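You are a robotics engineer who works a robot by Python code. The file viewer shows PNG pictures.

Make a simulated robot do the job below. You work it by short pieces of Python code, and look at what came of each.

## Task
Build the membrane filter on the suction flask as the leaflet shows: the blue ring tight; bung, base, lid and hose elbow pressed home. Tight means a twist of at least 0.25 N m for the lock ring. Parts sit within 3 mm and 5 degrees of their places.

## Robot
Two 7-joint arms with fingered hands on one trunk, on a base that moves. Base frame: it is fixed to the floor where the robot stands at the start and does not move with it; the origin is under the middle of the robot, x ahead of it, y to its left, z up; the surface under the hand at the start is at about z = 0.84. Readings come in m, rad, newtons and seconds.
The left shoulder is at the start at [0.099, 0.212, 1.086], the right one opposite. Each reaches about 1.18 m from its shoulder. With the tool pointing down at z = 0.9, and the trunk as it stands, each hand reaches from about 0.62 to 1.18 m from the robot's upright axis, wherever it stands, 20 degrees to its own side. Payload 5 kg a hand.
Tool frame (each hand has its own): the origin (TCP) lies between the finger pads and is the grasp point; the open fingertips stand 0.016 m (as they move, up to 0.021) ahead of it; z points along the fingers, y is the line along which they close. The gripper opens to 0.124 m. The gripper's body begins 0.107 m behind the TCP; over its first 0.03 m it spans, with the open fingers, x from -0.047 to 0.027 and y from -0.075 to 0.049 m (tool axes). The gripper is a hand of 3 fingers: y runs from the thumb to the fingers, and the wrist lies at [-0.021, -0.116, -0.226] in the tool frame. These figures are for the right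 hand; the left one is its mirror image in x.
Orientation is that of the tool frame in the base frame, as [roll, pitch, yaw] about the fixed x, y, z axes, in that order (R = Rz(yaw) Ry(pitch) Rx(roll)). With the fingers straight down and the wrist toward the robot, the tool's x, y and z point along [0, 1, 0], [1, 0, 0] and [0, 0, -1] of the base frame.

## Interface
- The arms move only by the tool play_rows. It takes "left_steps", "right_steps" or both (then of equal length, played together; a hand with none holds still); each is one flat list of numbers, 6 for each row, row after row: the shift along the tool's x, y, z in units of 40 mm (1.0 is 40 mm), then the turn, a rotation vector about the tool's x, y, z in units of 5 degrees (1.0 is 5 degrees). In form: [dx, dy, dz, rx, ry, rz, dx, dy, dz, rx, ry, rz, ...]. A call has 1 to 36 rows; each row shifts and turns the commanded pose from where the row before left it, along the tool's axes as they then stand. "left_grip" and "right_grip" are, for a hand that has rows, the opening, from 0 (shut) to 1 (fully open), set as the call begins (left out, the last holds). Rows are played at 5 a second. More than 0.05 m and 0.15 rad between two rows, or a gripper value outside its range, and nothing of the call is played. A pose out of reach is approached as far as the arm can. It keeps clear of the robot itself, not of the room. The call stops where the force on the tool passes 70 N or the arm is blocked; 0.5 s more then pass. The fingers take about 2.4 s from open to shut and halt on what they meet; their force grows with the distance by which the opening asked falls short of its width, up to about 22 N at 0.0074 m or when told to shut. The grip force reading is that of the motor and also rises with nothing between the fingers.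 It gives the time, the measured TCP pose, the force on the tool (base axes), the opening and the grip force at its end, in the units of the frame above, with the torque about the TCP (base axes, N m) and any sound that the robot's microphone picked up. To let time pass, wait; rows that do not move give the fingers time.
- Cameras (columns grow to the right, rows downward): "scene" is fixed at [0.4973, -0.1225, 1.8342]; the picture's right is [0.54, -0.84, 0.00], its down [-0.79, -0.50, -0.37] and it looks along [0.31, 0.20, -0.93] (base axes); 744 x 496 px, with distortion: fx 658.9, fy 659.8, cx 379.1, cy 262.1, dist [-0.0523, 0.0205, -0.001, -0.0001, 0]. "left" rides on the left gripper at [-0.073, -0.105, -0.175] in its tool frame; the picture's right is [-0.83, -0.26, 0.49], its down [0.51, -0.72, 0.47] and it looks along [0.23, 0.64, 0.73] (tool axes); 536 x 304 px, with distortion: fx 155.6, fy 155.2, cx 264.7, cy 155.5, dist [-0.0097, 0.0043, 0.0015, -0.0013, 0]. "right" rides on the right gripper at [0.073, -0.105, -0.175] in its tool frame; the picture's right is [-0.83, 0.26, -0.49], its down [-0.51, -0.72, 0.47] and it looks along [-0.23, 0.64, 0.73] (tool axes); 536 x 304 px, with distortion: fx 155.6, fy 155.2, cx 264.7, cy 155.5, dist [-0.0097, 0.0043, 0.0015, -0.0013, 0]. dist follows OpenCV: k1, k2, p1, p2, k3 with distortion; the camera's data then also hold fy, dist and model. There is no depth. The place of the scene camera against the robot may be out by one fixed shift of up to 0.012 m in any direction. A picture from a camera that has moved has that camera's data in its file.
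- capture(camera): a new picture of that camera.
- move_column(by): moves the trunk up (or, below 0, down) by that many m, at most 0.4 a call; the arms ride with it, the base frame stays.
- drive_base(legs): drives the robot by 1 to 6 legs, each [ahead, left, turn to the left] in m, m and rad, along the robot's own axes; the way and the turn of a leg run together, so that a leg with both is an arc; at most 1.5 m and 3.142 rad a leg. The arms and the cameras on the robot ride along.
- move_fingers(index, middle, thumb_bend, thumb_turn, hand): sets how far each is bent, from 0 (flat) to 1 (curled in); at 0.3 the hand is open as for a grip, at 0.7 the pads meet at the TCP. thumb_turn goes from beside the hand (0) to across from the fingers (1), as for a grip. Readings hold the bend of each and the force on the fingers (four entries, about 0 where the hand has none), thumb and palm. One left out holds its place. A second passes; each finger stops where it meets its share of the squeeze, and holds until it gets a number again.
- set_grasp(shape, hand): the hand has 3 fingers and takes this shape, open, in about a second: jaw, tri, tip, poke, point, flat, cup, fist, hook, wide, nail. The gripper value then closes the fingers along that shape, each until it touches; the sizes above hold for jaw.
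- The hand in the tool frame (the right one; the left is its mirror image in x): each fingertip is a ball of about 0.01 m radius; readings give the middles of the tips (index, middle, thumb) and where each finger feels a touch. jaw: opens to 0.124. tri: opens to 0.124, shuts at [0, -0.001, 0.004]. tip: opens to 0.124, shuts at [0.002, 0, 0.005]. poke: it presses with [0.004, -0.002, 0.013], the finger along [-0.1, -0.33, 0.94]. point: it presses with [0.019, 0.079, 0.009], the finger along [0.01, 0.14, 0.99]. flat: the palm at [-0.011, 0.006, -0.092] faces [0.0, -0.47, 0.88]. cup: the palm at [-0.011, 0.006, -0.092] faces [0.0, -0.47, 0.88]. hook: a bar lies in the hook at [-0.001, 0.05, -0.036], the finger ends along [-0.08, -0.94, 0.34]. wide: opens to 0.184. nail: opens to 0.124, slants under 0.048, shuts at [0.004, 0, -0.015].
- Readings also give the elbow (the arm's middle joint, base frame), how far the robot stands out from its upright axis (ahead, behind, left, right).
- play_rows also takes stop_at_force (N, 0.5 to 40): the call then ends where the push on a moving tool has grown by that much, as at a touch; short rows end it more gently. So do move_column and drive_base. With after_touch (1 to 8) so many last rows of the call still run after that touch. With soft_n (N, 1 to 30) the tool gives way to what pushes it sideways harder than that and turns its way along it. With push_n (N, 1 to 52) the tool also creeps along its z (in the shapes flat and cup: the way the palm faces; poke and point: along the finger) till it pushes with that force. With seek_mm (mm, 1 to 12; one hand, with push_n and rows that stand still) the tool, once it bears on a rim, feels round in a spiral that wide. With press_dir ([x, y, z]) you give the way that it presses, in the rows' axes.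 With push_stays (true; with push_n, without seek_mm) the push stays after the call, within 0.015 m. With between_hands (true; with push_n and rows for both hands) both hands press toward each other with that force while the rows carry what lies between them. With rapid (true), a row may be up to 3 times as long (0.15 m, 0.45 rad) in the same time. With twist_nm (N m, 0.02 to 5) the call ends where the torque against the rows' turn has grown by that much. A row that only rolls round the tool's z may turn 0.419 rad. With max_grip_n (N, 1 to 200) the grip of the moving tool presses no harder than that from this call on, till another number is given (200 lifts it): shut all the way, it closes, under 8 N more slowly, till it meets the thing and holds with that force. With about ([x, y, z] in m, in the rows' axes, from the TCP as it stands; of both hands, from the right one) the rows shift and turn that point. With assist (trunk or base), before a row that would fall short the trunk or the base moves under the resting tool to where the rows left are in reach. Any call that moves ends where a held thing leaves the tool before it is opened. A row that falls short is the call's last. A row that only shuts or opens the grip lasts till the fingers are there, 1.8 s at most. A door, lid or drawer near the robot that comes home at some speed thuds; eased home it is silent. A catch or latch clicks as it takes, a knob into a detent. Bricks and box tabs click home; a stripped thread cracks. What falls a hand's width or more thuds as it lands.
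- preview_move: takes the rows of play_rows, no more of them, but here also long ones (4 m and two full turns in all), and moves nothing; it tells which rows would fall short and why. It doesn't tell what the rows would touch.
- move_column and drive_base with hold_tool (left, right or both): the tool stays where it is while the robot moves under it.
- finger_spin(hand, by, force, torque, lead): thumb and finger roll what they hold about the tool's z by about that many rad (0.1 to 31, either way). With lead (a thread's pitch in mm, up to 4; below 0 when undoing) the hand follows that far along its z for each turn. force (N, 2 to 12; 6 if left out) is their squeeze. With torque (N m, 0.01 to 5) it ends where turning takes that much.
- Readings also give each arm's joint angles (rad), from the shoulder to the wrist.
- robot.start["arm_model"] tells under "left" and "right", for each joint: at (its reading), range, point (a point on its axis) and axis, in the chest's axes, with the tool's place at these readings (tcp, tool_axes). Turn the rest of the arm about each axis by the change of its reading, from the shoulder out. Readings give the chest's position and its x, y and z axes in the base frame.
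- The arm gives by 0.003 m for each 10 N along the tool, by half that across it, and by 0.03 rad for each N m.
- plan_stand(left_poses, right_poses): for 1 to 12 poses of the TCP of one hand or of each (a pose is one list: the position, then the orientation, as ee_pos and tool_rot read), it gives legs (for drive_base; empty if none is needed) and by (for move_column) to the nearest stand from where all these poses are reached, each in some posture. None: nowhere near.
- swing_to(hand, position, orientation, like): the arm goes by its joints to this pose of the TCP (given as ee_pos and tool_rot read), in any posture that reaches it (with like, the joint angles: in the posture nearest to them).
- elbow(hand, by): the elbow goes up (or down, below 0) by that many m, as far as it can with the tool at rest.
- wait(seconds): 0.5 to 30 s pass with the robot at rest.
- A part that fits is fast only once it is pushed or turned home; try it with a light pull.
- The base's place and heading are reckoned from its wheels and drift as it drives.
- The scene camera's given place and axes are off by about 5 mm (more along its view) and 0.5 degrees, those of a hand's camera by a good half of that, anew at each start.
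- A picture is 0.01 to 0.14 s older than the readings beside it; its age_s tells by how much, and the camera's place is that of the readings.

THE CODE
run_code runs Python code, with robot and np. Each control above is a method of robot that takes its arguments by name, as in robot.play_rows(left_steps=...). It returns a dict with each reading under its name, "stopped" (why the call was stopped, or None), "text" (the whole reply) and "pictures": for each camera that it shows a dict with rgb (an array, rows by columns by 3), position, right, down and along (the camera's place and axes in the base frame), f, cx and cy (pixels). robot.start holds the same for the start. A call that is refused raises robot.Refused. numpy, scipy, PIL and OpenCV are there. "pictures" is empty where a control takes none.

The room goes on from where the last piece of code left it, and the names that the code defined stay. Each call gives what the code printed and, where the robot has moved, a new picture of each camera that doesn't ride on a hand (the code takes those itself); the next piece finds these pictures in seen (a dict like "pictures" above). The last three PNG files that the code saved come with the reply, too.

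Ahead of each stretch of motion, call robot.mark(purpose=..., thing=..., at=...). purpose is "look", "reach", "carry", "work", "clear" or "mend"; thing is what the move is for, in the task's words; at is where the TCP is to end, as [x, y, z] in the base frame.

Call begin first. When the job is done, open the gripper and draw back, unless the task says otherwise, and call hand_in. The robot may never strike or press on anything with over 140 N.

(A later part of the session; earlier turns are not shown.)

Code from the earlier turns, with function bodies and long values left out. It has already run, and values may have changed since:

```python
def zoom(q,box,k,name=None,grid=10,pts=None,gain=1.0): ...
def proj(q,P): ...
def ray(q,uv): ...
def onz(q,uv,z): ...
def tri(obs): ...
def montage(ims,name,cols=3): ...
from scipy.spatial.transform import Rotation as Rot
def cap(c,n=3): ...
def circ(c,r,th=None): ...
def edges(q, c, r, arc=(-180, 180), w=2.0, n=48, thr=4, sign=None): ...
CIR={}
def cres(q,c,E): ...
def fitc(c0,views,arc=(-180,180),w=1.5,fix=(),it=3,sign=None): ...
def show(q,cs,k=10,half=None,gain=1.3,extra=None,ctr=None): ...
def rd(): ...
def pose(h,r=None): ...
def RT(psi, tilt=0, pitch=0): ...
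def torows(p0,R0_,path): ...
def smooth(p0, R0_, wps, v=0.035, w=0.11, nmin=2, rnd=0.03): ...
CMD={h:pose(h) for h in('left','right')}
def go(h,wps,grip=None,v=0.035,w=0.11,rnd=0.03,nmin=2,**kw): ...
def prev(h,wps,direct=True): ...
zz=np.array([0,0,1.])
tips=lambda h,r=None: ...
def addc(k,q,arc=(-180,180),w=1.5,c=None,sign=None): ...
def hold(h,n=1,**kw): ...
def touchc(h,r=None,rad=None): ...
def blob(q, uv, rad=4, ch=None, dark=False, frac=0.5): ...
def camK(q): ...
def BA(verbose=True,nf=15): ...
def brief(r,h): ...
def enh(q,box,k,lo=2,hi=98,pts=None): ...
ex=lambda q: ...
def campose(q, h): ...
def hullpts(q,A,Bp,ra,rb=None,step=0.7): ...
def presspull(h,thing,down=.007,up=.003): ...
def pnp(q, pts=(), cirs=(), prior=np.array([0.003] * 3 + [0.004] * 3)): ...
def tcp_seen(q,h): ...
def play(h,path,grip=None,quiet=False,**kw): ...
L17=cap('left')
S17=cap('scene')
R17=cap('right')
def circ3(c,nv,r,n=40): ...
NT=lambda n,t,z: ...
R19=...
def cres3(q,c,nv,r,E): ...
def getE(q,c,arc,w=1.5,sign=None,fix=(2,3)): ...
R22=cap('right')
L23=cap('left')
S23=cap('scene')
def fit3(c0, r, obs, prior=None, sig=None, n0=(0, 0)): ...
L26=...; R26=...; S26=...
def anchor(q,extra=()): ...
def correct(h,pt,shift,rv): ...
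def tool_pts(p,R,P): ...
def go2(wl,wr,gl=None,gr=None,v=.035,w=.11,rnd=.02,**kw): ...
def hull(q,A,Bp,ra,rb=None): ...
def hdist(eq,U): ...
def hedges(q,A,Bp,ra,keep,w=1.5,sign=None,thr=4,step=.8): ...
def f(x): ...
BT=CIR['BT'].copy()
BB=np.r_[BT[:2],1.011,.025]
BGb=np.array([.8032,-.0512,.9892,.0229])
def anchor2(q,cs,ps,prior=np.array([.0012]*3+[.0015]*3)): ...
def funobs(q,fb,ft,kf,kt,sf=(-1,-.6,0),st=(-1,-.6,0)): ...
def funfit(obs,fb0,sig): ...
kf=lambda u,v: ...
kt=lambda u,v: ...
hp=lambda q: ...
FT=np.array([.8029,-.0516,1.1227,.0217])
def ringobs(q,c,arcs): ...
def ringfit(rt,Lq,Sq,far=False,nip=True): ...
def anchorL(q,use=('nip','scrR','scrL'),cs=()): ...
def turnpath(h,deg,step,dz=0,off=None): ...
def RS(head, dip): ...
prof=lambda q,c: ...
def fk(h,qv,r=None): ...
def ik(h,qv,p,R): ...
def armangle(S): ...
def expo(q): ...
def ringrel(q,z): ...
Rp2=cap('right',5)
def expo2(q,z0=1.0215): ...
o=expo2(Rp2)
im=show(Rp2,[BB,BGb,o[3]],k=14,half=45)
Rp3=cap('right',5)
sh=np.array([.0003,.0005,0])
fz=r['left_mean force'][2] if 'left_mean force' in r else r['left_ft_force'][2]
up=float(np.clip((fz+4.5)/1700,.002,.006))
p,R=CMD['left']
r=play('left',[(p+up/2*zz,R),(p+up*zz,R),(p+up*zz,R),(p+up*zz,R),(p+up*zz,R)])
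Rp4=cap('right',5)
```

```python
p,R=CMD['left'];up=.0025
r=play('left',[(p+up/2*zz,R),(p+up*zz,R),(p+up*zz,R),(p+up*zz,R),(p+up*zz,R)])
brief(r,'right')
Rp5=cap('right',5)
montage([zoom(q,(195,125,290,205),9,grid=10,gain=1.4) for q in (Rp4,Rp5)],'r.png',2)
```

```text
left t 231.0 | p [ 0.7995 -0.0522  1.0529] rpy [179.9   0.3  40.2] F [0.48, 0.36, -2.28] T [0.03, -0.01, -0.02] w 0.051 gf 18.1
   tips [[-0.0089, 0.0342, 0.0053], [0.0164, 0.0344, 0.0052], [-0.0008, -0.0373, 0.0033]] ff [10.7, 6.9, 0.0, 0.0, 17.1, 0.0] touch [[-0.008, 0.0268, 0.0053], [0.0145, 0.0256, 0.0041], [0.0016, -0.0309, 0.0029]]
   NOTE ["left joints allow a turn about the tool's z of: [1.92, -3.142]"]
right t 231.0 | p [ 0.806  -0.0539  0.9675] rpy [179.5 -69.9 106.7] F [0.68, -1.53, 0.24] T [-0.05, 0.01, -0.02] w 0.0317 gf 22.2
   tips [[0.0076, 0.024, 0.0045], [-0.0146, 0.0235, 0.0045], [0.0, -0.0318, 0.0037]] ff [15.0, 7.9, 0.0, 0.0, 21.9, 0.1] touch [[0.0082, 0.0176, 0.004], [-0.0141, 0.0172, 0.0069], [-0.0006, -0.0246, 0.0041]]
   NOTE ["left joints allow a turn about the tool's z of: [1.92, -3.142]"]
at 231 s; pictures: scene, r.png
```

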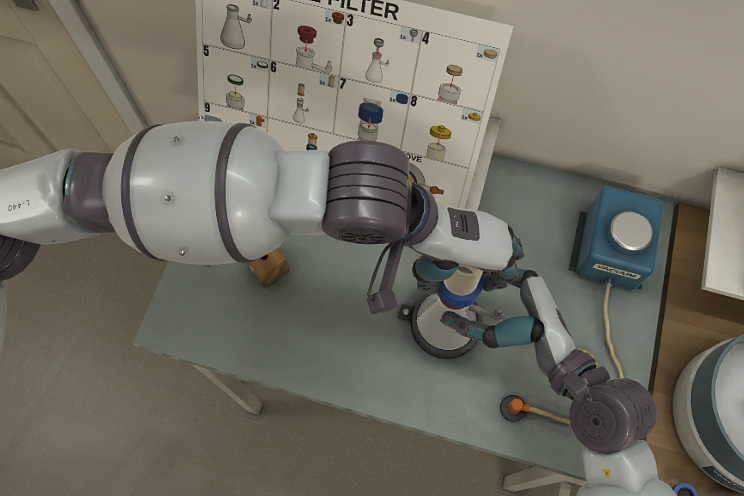

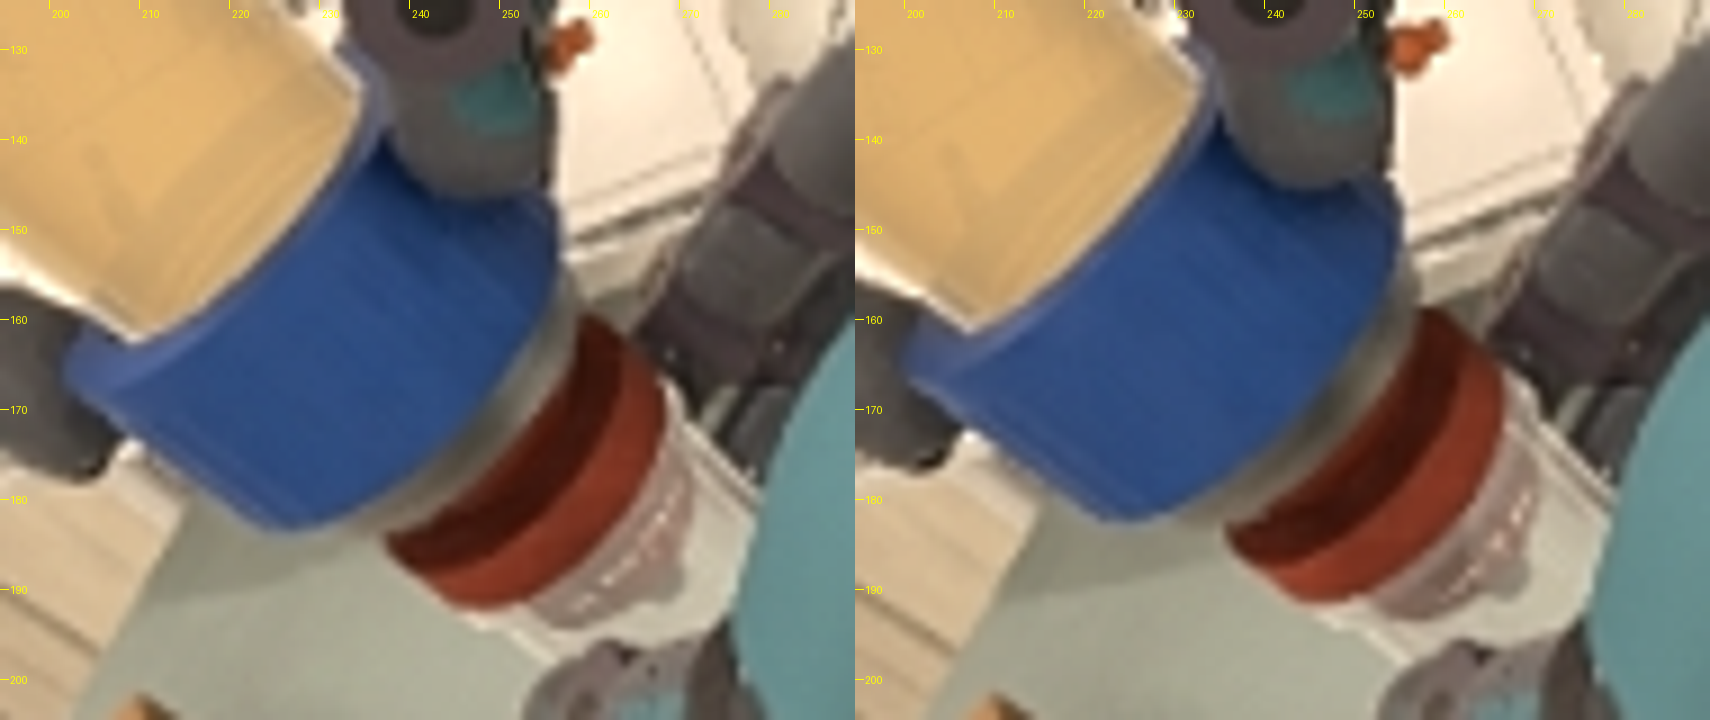

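```python
def walk(o,name,depth=0,seen_=set()):
    if id(o) in seen_ or depth>3: return
    seen_.add(id(o))
    if isinstance(o,dict):
        if 'left_shape' in o:
            print(name,o['time_s'],o['left_shape'],o['right_shape'],o['left_bend'] if o['left_shape']!='jaw' else '',o['left_fingertips'] if o['left_shape']!='jaw' else '');return
        if 'rgb' in o: print('  pic',name,o.get('cam'),np.round(o['position'],3));return
        for k,v in list(o.items()): walk(v,name+'.'+str(k),depth+1)
    elif isinstance(o,(list,tuple)) and len(o)<30:
        for i,v in enumerate(o): walk(v,name+'[%d]'%i,depth+1)
for k,v in list(globals().items()):
    if not k.startswith('__'): walk(v,k)
```

```text
pic seen.scene None [ 0.497 -0.122  1.834]
r 231.0 jaw jaw  
  pic q right [ 0.856 -0.067  1.082]
  pic S0 scene [ 0.497 -0.122  1.834]
  pic L0 left [0.59  0.263 1.281]
  pic R0 right [ 0.545 -0.169  1.393]
  pic PTS.bung[3][0] left [0.7   0.218 1.127]
  pic PTS.bung[4][0] left [0.71  0.224 1.044]
  pic PTS.scrL[4][0] left [0.697 0.025 1.203]
  pic PTS.scrL[5][0] left [0.626 0.315 1.124]
  pic PTS.scrL[6][0] right [ 0.856 -0.066  1.136]
  pic PTS.b4[1][0] scene [ 0.497 -0.122  1.834]
  pic PTS.b4[2][0] right [ 0.545 -0.169  1.393]
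  pic PTS.bh[0][0] scene [ 0.497 -0.122  1.834]
  pic PTS.bh[1][0] right [ 0.546 -0.169  1.394]
  pic vs[0][0] scene [ 0.497 -0.122  1.834]
  pic vs[1][0] right [ 0.545 -0.168  1.392]
  pic vs[2][0] left [0.691 0.037 1.191]
  pic Es[0][0] scene [ 0.497 -0.122  1.834]
  pic S1 scene [ 0.497 -0.122  1.834]
  pic R1 right [ 0.545 -0.169  1.392]
  pic S2 scene [ 0.497 -0.122  1.834]
  pic L3 left [0.71  0.224 1.044]
  pic S3 scene [ 0.497 -0.122  1.834]
  pic L5 left [0.697 0.023 1.173]
  pic S5 scene [ 0.497 -0.122  1.834]
  pic R5 right [ 0.542 -0.17   1.393]
_[0] 32.0 jaw jaw  
_[1] 33.1 jaw jaw  
  pic L7 left [0.626 0.316 1.093]
  pic S7 scene [ 0.497 -0.122  1.834]
  pic L8 left [0.699 0.022 1.262]
  pic S8 scene [ 0.497 -0.122  1.834]
  pic R8 right [ 0.546 -0.17   1.393]
  pic rr.pictures.left None [0.699 0.022 1.262]
  pic L9 left [0.688 0.02  1.198]
  pic S9 scene [ 0.497 -0.122  1.834]
  pic R9 right [ 0.545 -0.169  1.393]
  pic L10 left [0.664 0.458 1.064]
  pic S10 scene [ 0.497 -0.122  1.834]
  pic R10 right [ 0.545 -0.169  1.393]
  pic L11 left [0.678 0.46  1.03 ]
  pic S11 scene [ 0.497 -0.122  1.834]
  pic L12 left [0.678 0.459 1.032]
  pic S12 scene [ 0.497 -0.122  1.834]
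  pic L13 left [0.672 0.46  1.056]
  pic L14 left [0.674 0.459 1.051]
  pic S14 scene [ 0.497 -0.122  1.834]
  pic L15 left [0.674 0.457 1.051]
  pic L16 left [0.652 0.449 1.002]
  pic L17 left [0.65  0.453 0.999]
  pic S17 scene [ 0.497 -0.122  1.834]
  pic R17 right [ 0.545 -0.169  1.393]
  pic L18 left [0.651 0.452 1.011]
  pic R18 right [ 0.545 -0.169  1.392]
  pic S18 scene [ 0.497 -0.122  1.834]
  pic L19 left [0.692 0.032 1.198]
  pic R19 right [ 0.544 -0.168  1.392]
  pic S19 scene [ 0.497 -0.122  1.834]
  pic L21 left [0.691 0.037 1.19 ]
  pic R21 right [ 0.545 -0.168  1.392]
  pic S21 scene [ 0.497 -0.122  1.834]
  pic L22 left [0.734 0.153 1.019]
  pic S22 scene [ 0.497 -0.122  1.834]
  pic R22 right [ 0.545 -0.168  1.392]
  pic L23 left [0.744 0.154 0.997]
  pic S23 scene [ 0.497 -0.122  1.834]
  pic L24 left [0.743 0.155 0.997]
  pic L25 left [0.738 0.152 1.008]
  pic L26 left [0.69  0.035 1.205]
  pic R26 right [ 0.544 -0.168  1.392]
  pic S26 scene [ 0.497 -0.122  1.834]
  pic obs[0][0] scene [ 0.497 -0.122  1.834]
  pic obs[1][0] right [ 0.545 -0.17   1.392]
  pic obs[2][0] left [0.626 0.186 1.206]
  pic L27 left [0.697 0.035 1.2  ]
  pic R27 right [ 0.545 -0.168  1.392]
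  pic S27 scene [ 0.497 -0.122  1.834]
  pic L29 left [0.475 0.348 1.086]
  pic S29 scene [ 0.497 -0.122  1.834]
  pic L30 left [0.476 0.353 1.043]
  pic R30 right [ 0.856 -0.067  1.082]
  pic L31 left [0.476 0.353 1.042]
  pic L32 left [0.66  0.207 1.238]
  pic R32 right [ 0.68  -0.021  1.293]
  pic S32 scene [ 0.497 -0.122  1.834]
  pic oL[0][0] left [0.697 0.025 1.232]
  pic L33 left [0.66  0.207 1.238]
  pic R33 right [ 0.678 -0.025  1.278]
  pic L34 left [0.66  0.207 1.238]
  pic R34 right [ 0.73  -0.225  1.075]
  pic L35 left [0.698 0.025 1.335]
  pic S35 scene [ 0.497 -0.122  1.834]
  pic oS[0][0] scene [ 0.497 -0.122  1.834]
  pic L36 left [0.698 0.024 1.31 ]
  pic S36 scene [ 0.497 -0.122  1.834]
  pic L37 left [0.699 0.026 1.251]
  pic S37 scene [ 0.497 -0.122  1.834]
  pic L39 left [0.858 0.066 1.231]
  pic S39 scene [ 0.497 -0.122  1.834]
  pic R39 right [ 0.728 -0.225  1.076]
  pic q_ left [0.858 0.066 1.231]
  pic L40 left [ 0.9   -0.135  1.229]
  pic S40 scene [ 0.497 -0.122  1.834]
  pic L41 left [0.701 0.031 1.229]
  pic S41 scene [ 0.497 -0.122  1.834]
  pic R41 right [ 0.728 -0.224  1.076]
  pic R42 right [ 0.644 -0.251  1.13 ]
  pic S42 scene [ 0.497 -0.122  1.834]
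  pic L42 left [0.702 0.032 1.228]
  pic R43 right [ 0.665 -0.167  1.097]
  pic S43 scene [ 0.497 -0.122  1.834]
  pic L43 left [0.702 0.032 1.228]
  pic R44 right [ 0.668 -0.167  1.096]
  pic S44 scene [ 0.497 -0.122  1.834]
  pic R45 right [ 0.743 -0.217  1.098]
  pic S45 scene [ 0.497 -0.122  1.834]
  pic L45 left [0.702 0.032 1.228]
  pic R46 right [ 0.743 -0.217  1.099]
  pic S46 scene [ 0.497 -0.122  1.834]
  pic L47 left [ 0.888 -0.148  1.229]
  pic R47 right [ 0.745 -0.217  1.097]
  pic R48 right [ 0.743 -0.217  1.098]
  pic S48 scene [ 0.497 -0.122  1.834]
  pic Rp right [ 0.745 -0.217  1.097]
  pic Lp left [ 0.875 -0.155  1.226]
  pic Sp scene [ 0.497 -0.122  1.834]
  pic Rp2 right [ 0.745 -0.217  1.097]
  pic Lp2 left [ 0.674 -0.02   1.225]
  pic Rp3 right [ 0.743 -0.217  1.098]
  pic Rp4 right [ 0.744 -0.218  1.098]
  pic Rp5 right [ 0.744 -0.218  1.098]
at 231 s; pictures: none, as the robot has not moved
```

```python
ims=[zoom(S17,(110,150,270,310),4,grid=0,gain=1.5),zoom(S23,(270,170,430,330),4,grid=0,gain=1.5),zoom(S26,(350,180,510,340),4,grid=0,gain=1.5),
     zoom(L17,(190,100,350,260),4,grid=0,gain=1.5),zoom(L23,(190,100,350,260),4,grid=0,gain=1.5),zoom(L26,(190,100,350,260),4,grid=0,gain=1.5)]
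montage(ims,'m.png',3)
montage([zoom(q,(100,0,436,304),2,grid=0,gain=1.3) for q in (R17,R19,R26,R22)],'m2.png',2)
```

```text
at 231 s; pictures: m.png, m2.png
```

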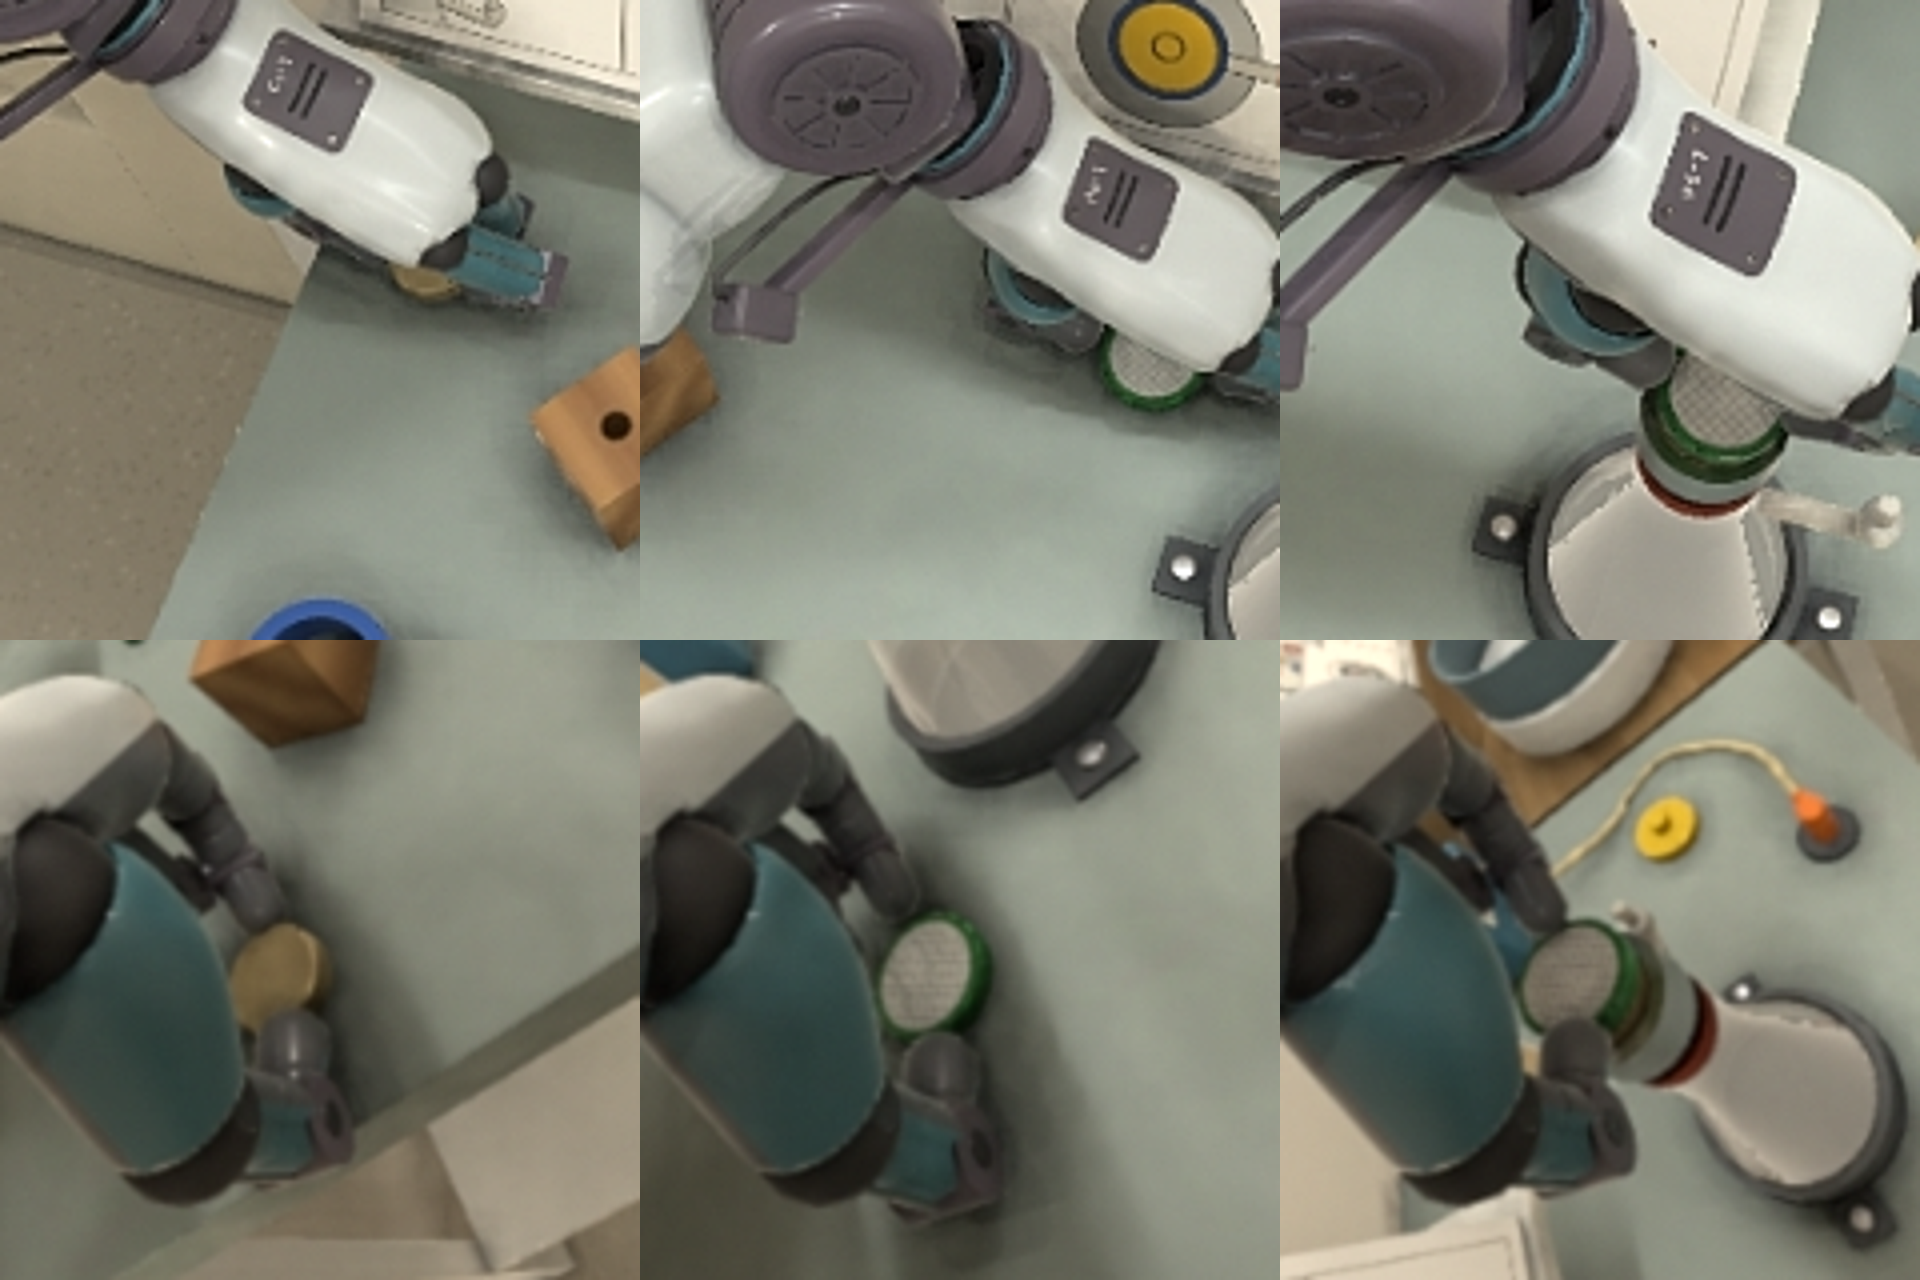

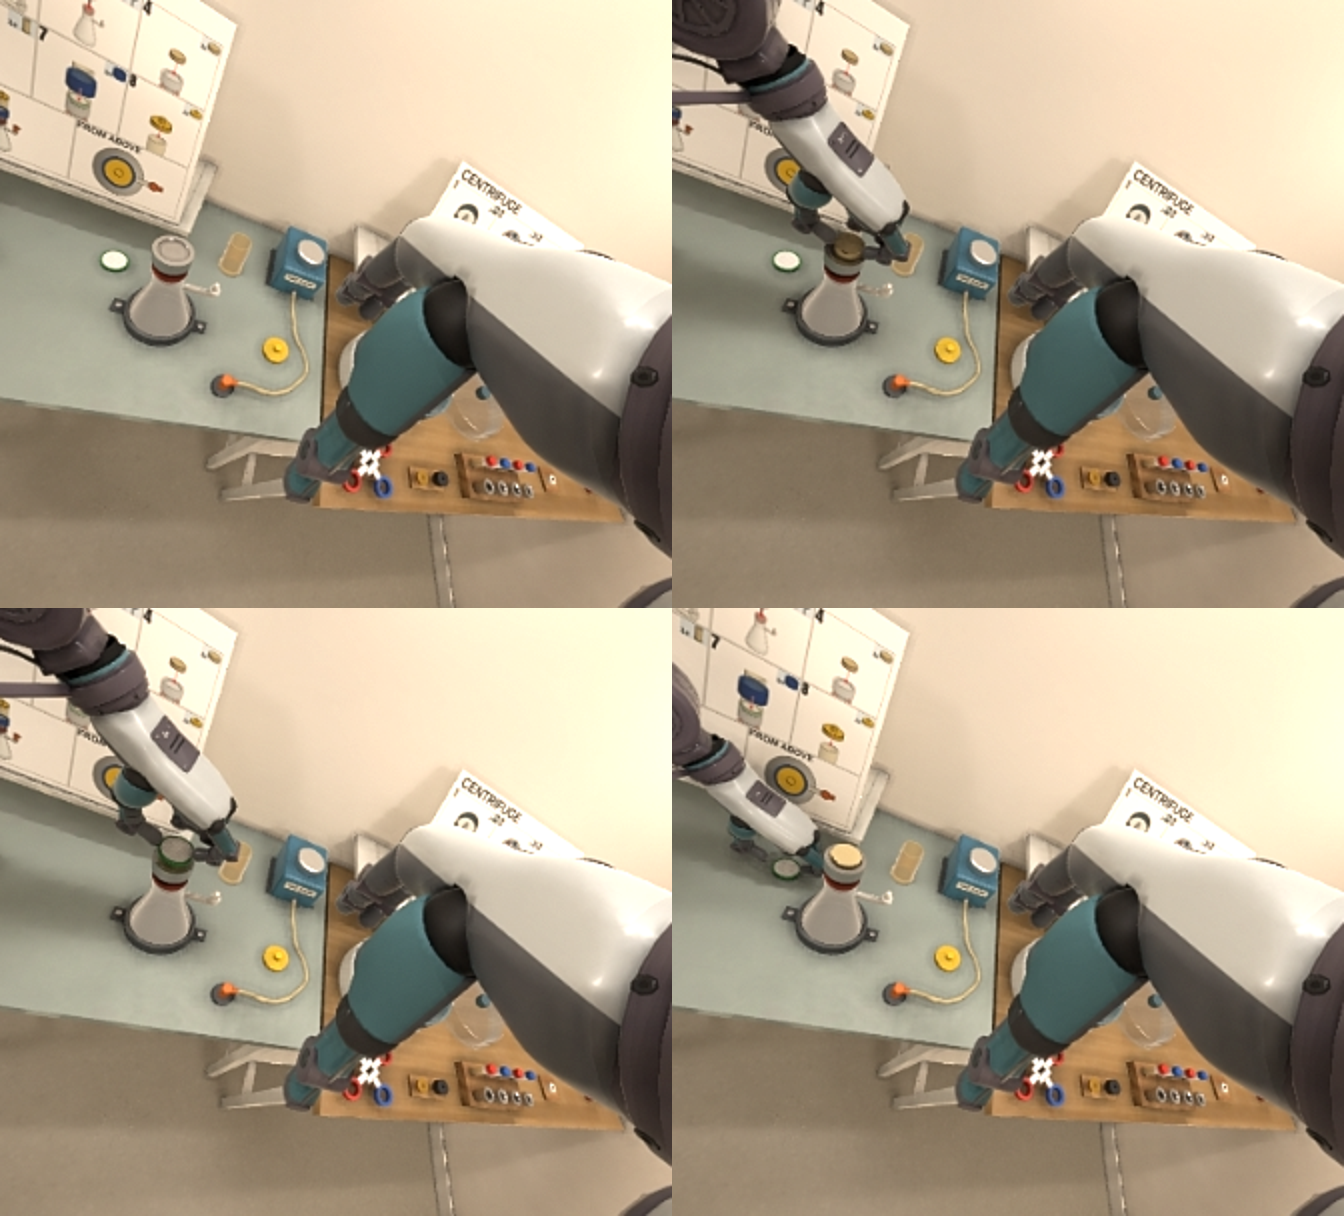

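```python
def band(q,h='right',dz0=.0035):
    q['d']=np.zeros(6)
    S=dz0*zz
    for w in (4,2.5):
        cs=[(np.r_[BB[:3],.025],edges(q,BB[:3],.025,(-60,60),w=w,sign=(-.3,-1,-1))),(BGb,edges(q,BGb[:3],BGb[3],(-55,55),w=w,sign=(1,1,1))),
            (np.r_[BB[:2],1.021,.03],edges(q,[*BB[:2],1.021],.03,(-50,30),w=w,sign=(1,.7,-.5)))]
        if w==4:
            q['d']=np.r_[-S,0,0,0]
            cs=[(np.r_[BB[:3],.025],edges(q,BB[:3],.025,(-60,60),w=w,sign=(-.3,-1,-1))),(BGb,edges(q,BGb[:3],BGb[3],(-55,55),w=w,sign=(1,1,1))),
            (np.r_[BB[:2],1.021,.03],edges(q,[*BB[:2],1.021],.03,(-50,30),w=w,sign=(1,.7,-.5)))]
        pnp(q,[],cs,prior=np.array([.006]*3+[.0005]*3))
    d=q['d'].copy();print('d',d.round(4),[len(E) for c,E in cs],[round(float(np.sqrt(np.mean(cres(q,c,E)**2))),2) for c,E in cs])
    im=show(q,[c for c,E in cs],k=10,half=50)
    q['d']=np.zeros(6);p,R=campose(q,h);c=BB[:3]-d[:3]
    return c,R.T@(c-p),im
for q,dz in ((Rp2,.002),(Rp3,0),(Rp4,.001),(Rp5,.0035)):
    c,rel,im=band(q,dz0=dz);print(c,rel)
im.save('r.png')
print(CMD['right'][0],pose('right')[0])
Rb=RS(106,10)@Rot.from_euler('z',7,degrees=True).as_matrix()
print(Rb@np.array([.008,.031,.004]),Rb@np.array([0,-.033,.004]))
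```

```text
d [ 0.0001 -0.0014 -0.0041  0.     -0.     -0.    ] [15, 14, 10] [0.28, 0.49, 0.13]
[ 0.8025 -0.0493  1.0151] [ 0.0461 -0.0022 -0.0119]
d [ 0.0006 -0.0017 -0.      0.     -0.      0.    ] [14, 14, 10] [0.26, 0.46, 0.18]
[ 0.802  -0.0491  1.011 ] [ 0.0415 -0.0011 -0.0107]
d [ 0.0017 -0.0002 -0.0014 -0.     -0.      0.    ] [15, 14, 10] [0.24, 0.12, 0.09]
[ 0.8008 -0.0505  1.0124] [ 0.0419 -0.0031 -0.0109]
d [ 0.0037  0.0014  0.0022 -0.     -0.      0.    ] [14, 14, 10] [0.31, 0.19, 0.33]
[ 0.7989 -0.0522  1.0088] [ 0.0381 -0.0053 -0.0108]
[ 0.8065 -0.0522  0.969 ] [ 0.806  -0.0539  0.9675]
[0.0292 0.0132 0.0034] [-0.0328 -0.0046  0.0033]
at 231 s; pictures: r.png
```

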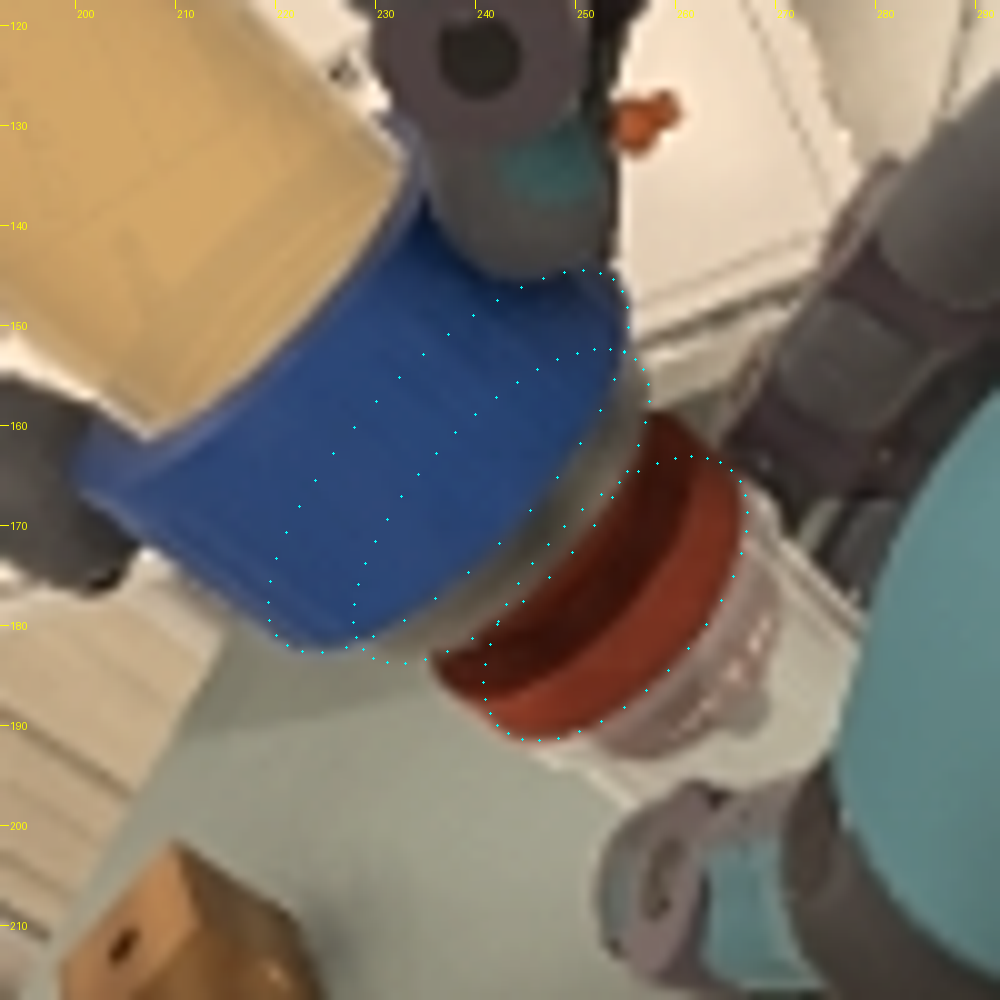

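```python
pb=np.array([0.8048,-0.0548,1.0108])
prev('right',[(pb,Rb)])
robot.mark(purpose='mend',thing='base',at=pb.tolist())
r=hold('right',1,grip=.6,quiet=True)
if r['right_gripper_width']<.06: r=hold('right',1,quiet=True)
brief(r,'right')
if r['right_gripper_width']>.06:
    CMD['right']=((CMD['right'][0]+pose('right')[0])/2,CMD['right'][1])
    r=go('right',[(pb,Rb)],v=.012,w=.06);brief(r,'left')
    Rq=cap('right',5);Lq=cap('left',5);Sq=cap('scene')
    zoom(Rq,(190,110,340,250),9,'r.png',grid=10,gain=1.4)
    zoom(Lq,(190,110,350,250),9,'l.png',grid=10,gain=1.5)
```

```text
every row is in reach
right fingertips at the last pose, as now bent (base frame): [[0.826, -0.044, 1.014], [0.825, -0.048, 0.991], [0.772, -0.061, 1.013]]
right t 232.8 | p [ 0.8059 -0.0535  0.9674] rpy [179.5 -70.  106.7] F [0.26, -0.62, 0.23] T [0.02, 0.0, -0.02] w 0.0733 gf 0.1
   tips [[0.0087, 0.047, 0.0053], [-0.0151, 0.0465, 0.0041], [-0.0005, -0.0475, 0.0024]] ff [0.0, 0.1, 0.0, 0.1, 0.0, 0.1] touch None
   NOTE ["right joints allow a turn about the tool's z of: [2.967, -0.349]"]
right t 234.2 | p [ 0.8042 -0.0546  1.0096] rpy [-145.4  -77.6   70.9] F [-0.4, 0.8, 0.4] T [0.02, -0.01, 0.0] w 0.0734 gf 0.0
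   tips [[0.0087, 0.047, 0.0053], [-0.0151, 0.0465, 0.0041], [-0.0005, -0.0475, 0.0024]] ff [0.1, 0.0, 0.1, 0.0, 0.0, 0.1] touch None
   NOTE ["right joints allow a turn about the tool's z of: [2.618, -0.524]"]
left t 234.2 | p [ 0.7995 -0.052   1.0529] rpy [179.9   0.3  40.2] F [2.0, -0.8, -3.0] T [-0.04, -0.05, 0.01] w 0.051 gf 17.6
   tips [[-0.0089, 0.0342, 0.0053], [0.0164, 0.0344, 0.0052], [-0.0008, -0.0373, 0.0033]] ff [11.0, 7.1, 0.0, 0.1, 16.8, 0.0] touch [[-0.007, 0.0276, 0.0055], [0.0136, 0.0269, 0.0053], [0.0008, -0.0309, 0.003]]
   NOTE ["right joints allow a turn about the tool's z of: [2.618, -0.524]"]
at 234 s; pictures: scene, r.png, l.png
```

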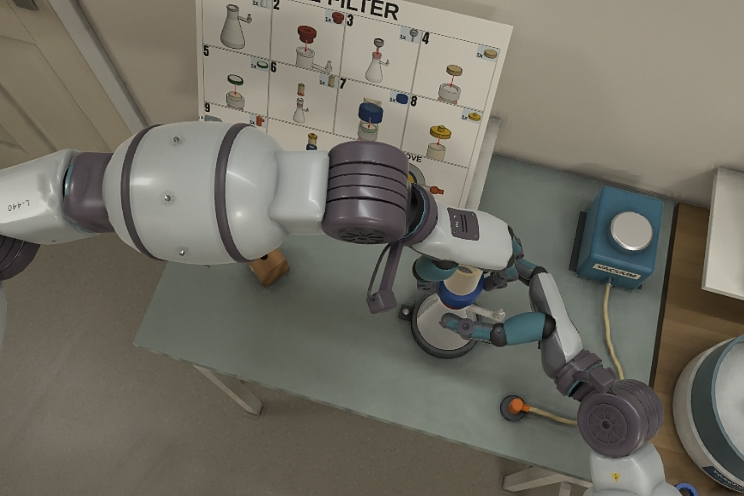

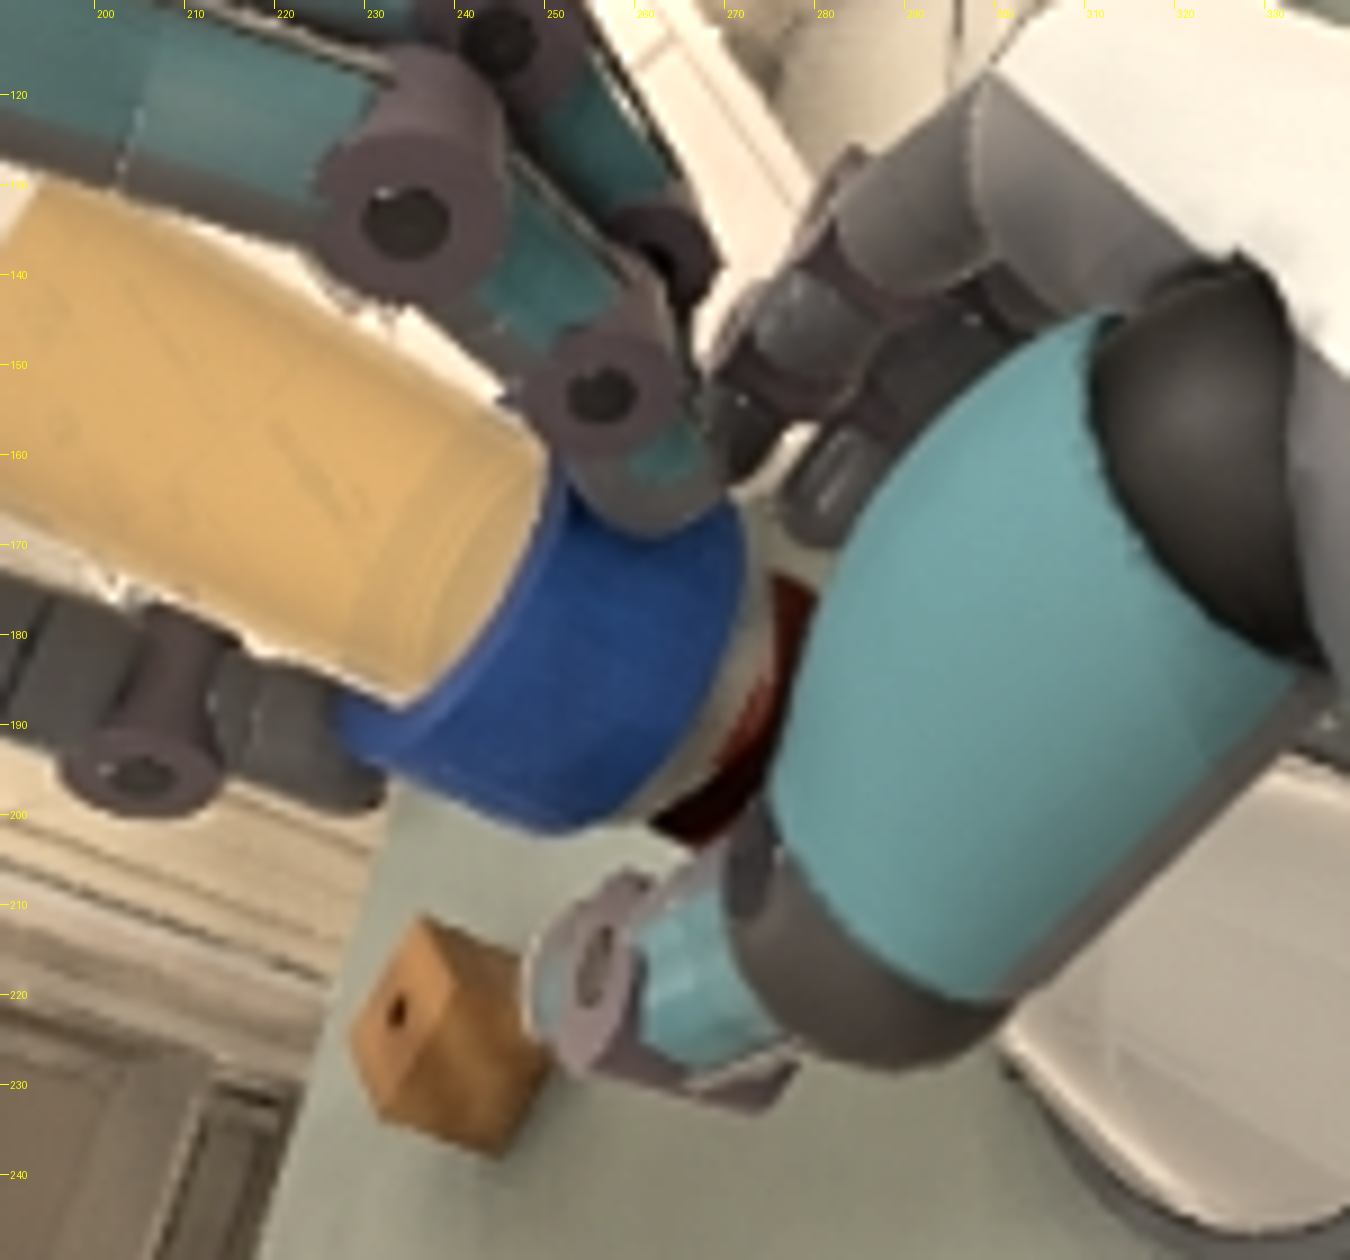

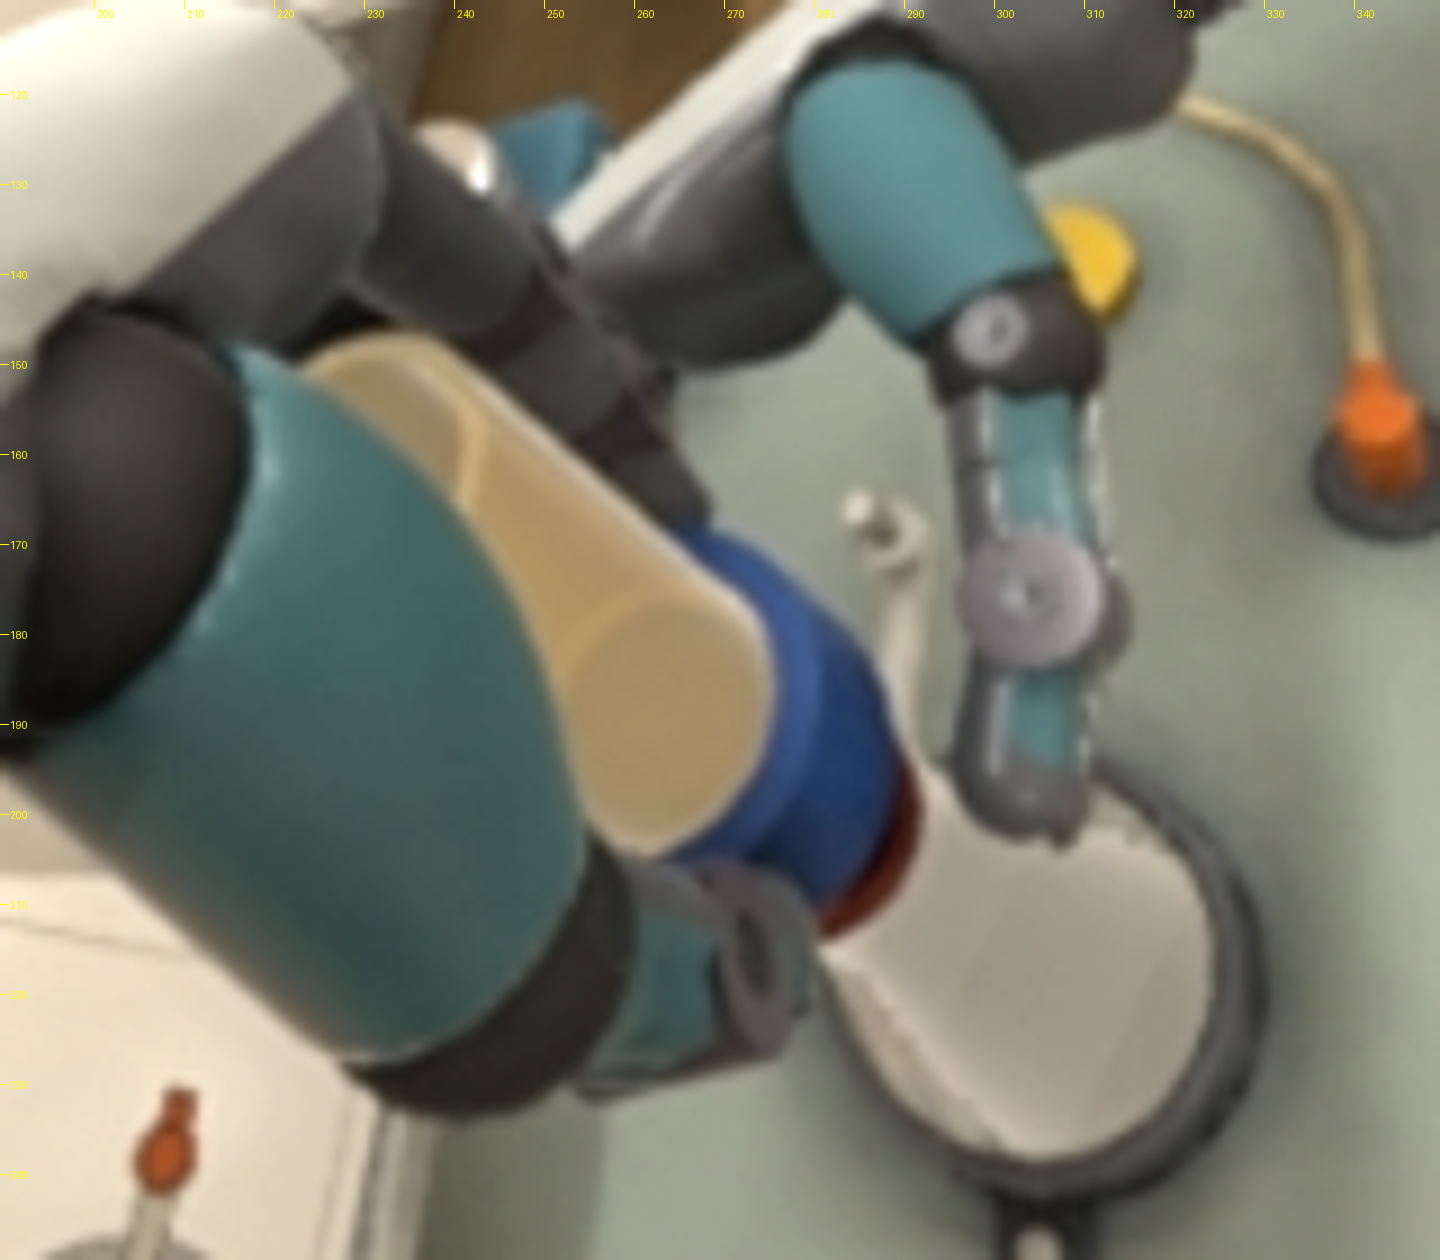

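```python
q=Rq;q['d']=np.zeros(6)
p,R=campose(q,'right');T=p+np.array(rd()['right_fingertips'])@R.T;print(p,T)
ax=[.8022,-.0508]
c1,E1,e1=fitc([*ax,1.024,.03],[(q,(-50,35))],fix=(0,1,3),w=4,sign=(1,.7,-.5))
c2,E2,e2=fitc([*ax,1.014,.025],[(q,(-45,45))],fix=(0,1,3),w=3,sign=(-.3,-1,-1))
c3,E3,e3=fitc([*ax,1.054,.0221],[(q,(-60,60))],fix=(0,1,3),w=3,sign=(-1,-.7,.5))
print(c1,e1,c2,e2,c3,e3)
def ball(q,c,r):
    C=camK(q)[2];v=c-C;v/=np.linalg.norm(v);a=np.cross(v,zz);a/=np.linalg.norm(a);b=np.cross(v,a);th=np.linspace(0,2*np.pi,24,endpoint=False)
    return proj(q,c+r*(np.cos(th)[:,None]*a+np.sin(th)[:,None]*b))
show(q,[c1,c2,c3],k=13,half=48,ctr=(258,190),extra=[ball(q,t,.0085) for t in T]).save('r.png')
Lq['d']=np.zeros(6)
show(Lq,[c1,c3,np.r_[c3[:3],.03]],k=13,half=48,ctr=(278,195),extra=[ball(Lq,t,.0085) for t in T[2:]]).save('l.png')
```

```text
[ 0.8026 -0.0539  1.0098] [[ 0.8468 -0.035   1.0116]
 [ 0.845  -0.0411  0.9887]
 [ 0.7563 -0.0639  1.0147]]
[ 0.8022 -0.0508  1.0237  0.03  ] [0.72] [ 0.8022 -0.0508  1.0132  0.025 ] [0.66] [ 0.8022 -0.0508  1.0537  0.0221] [0.36]
at 234 s; pictures: r.png, l.png
```

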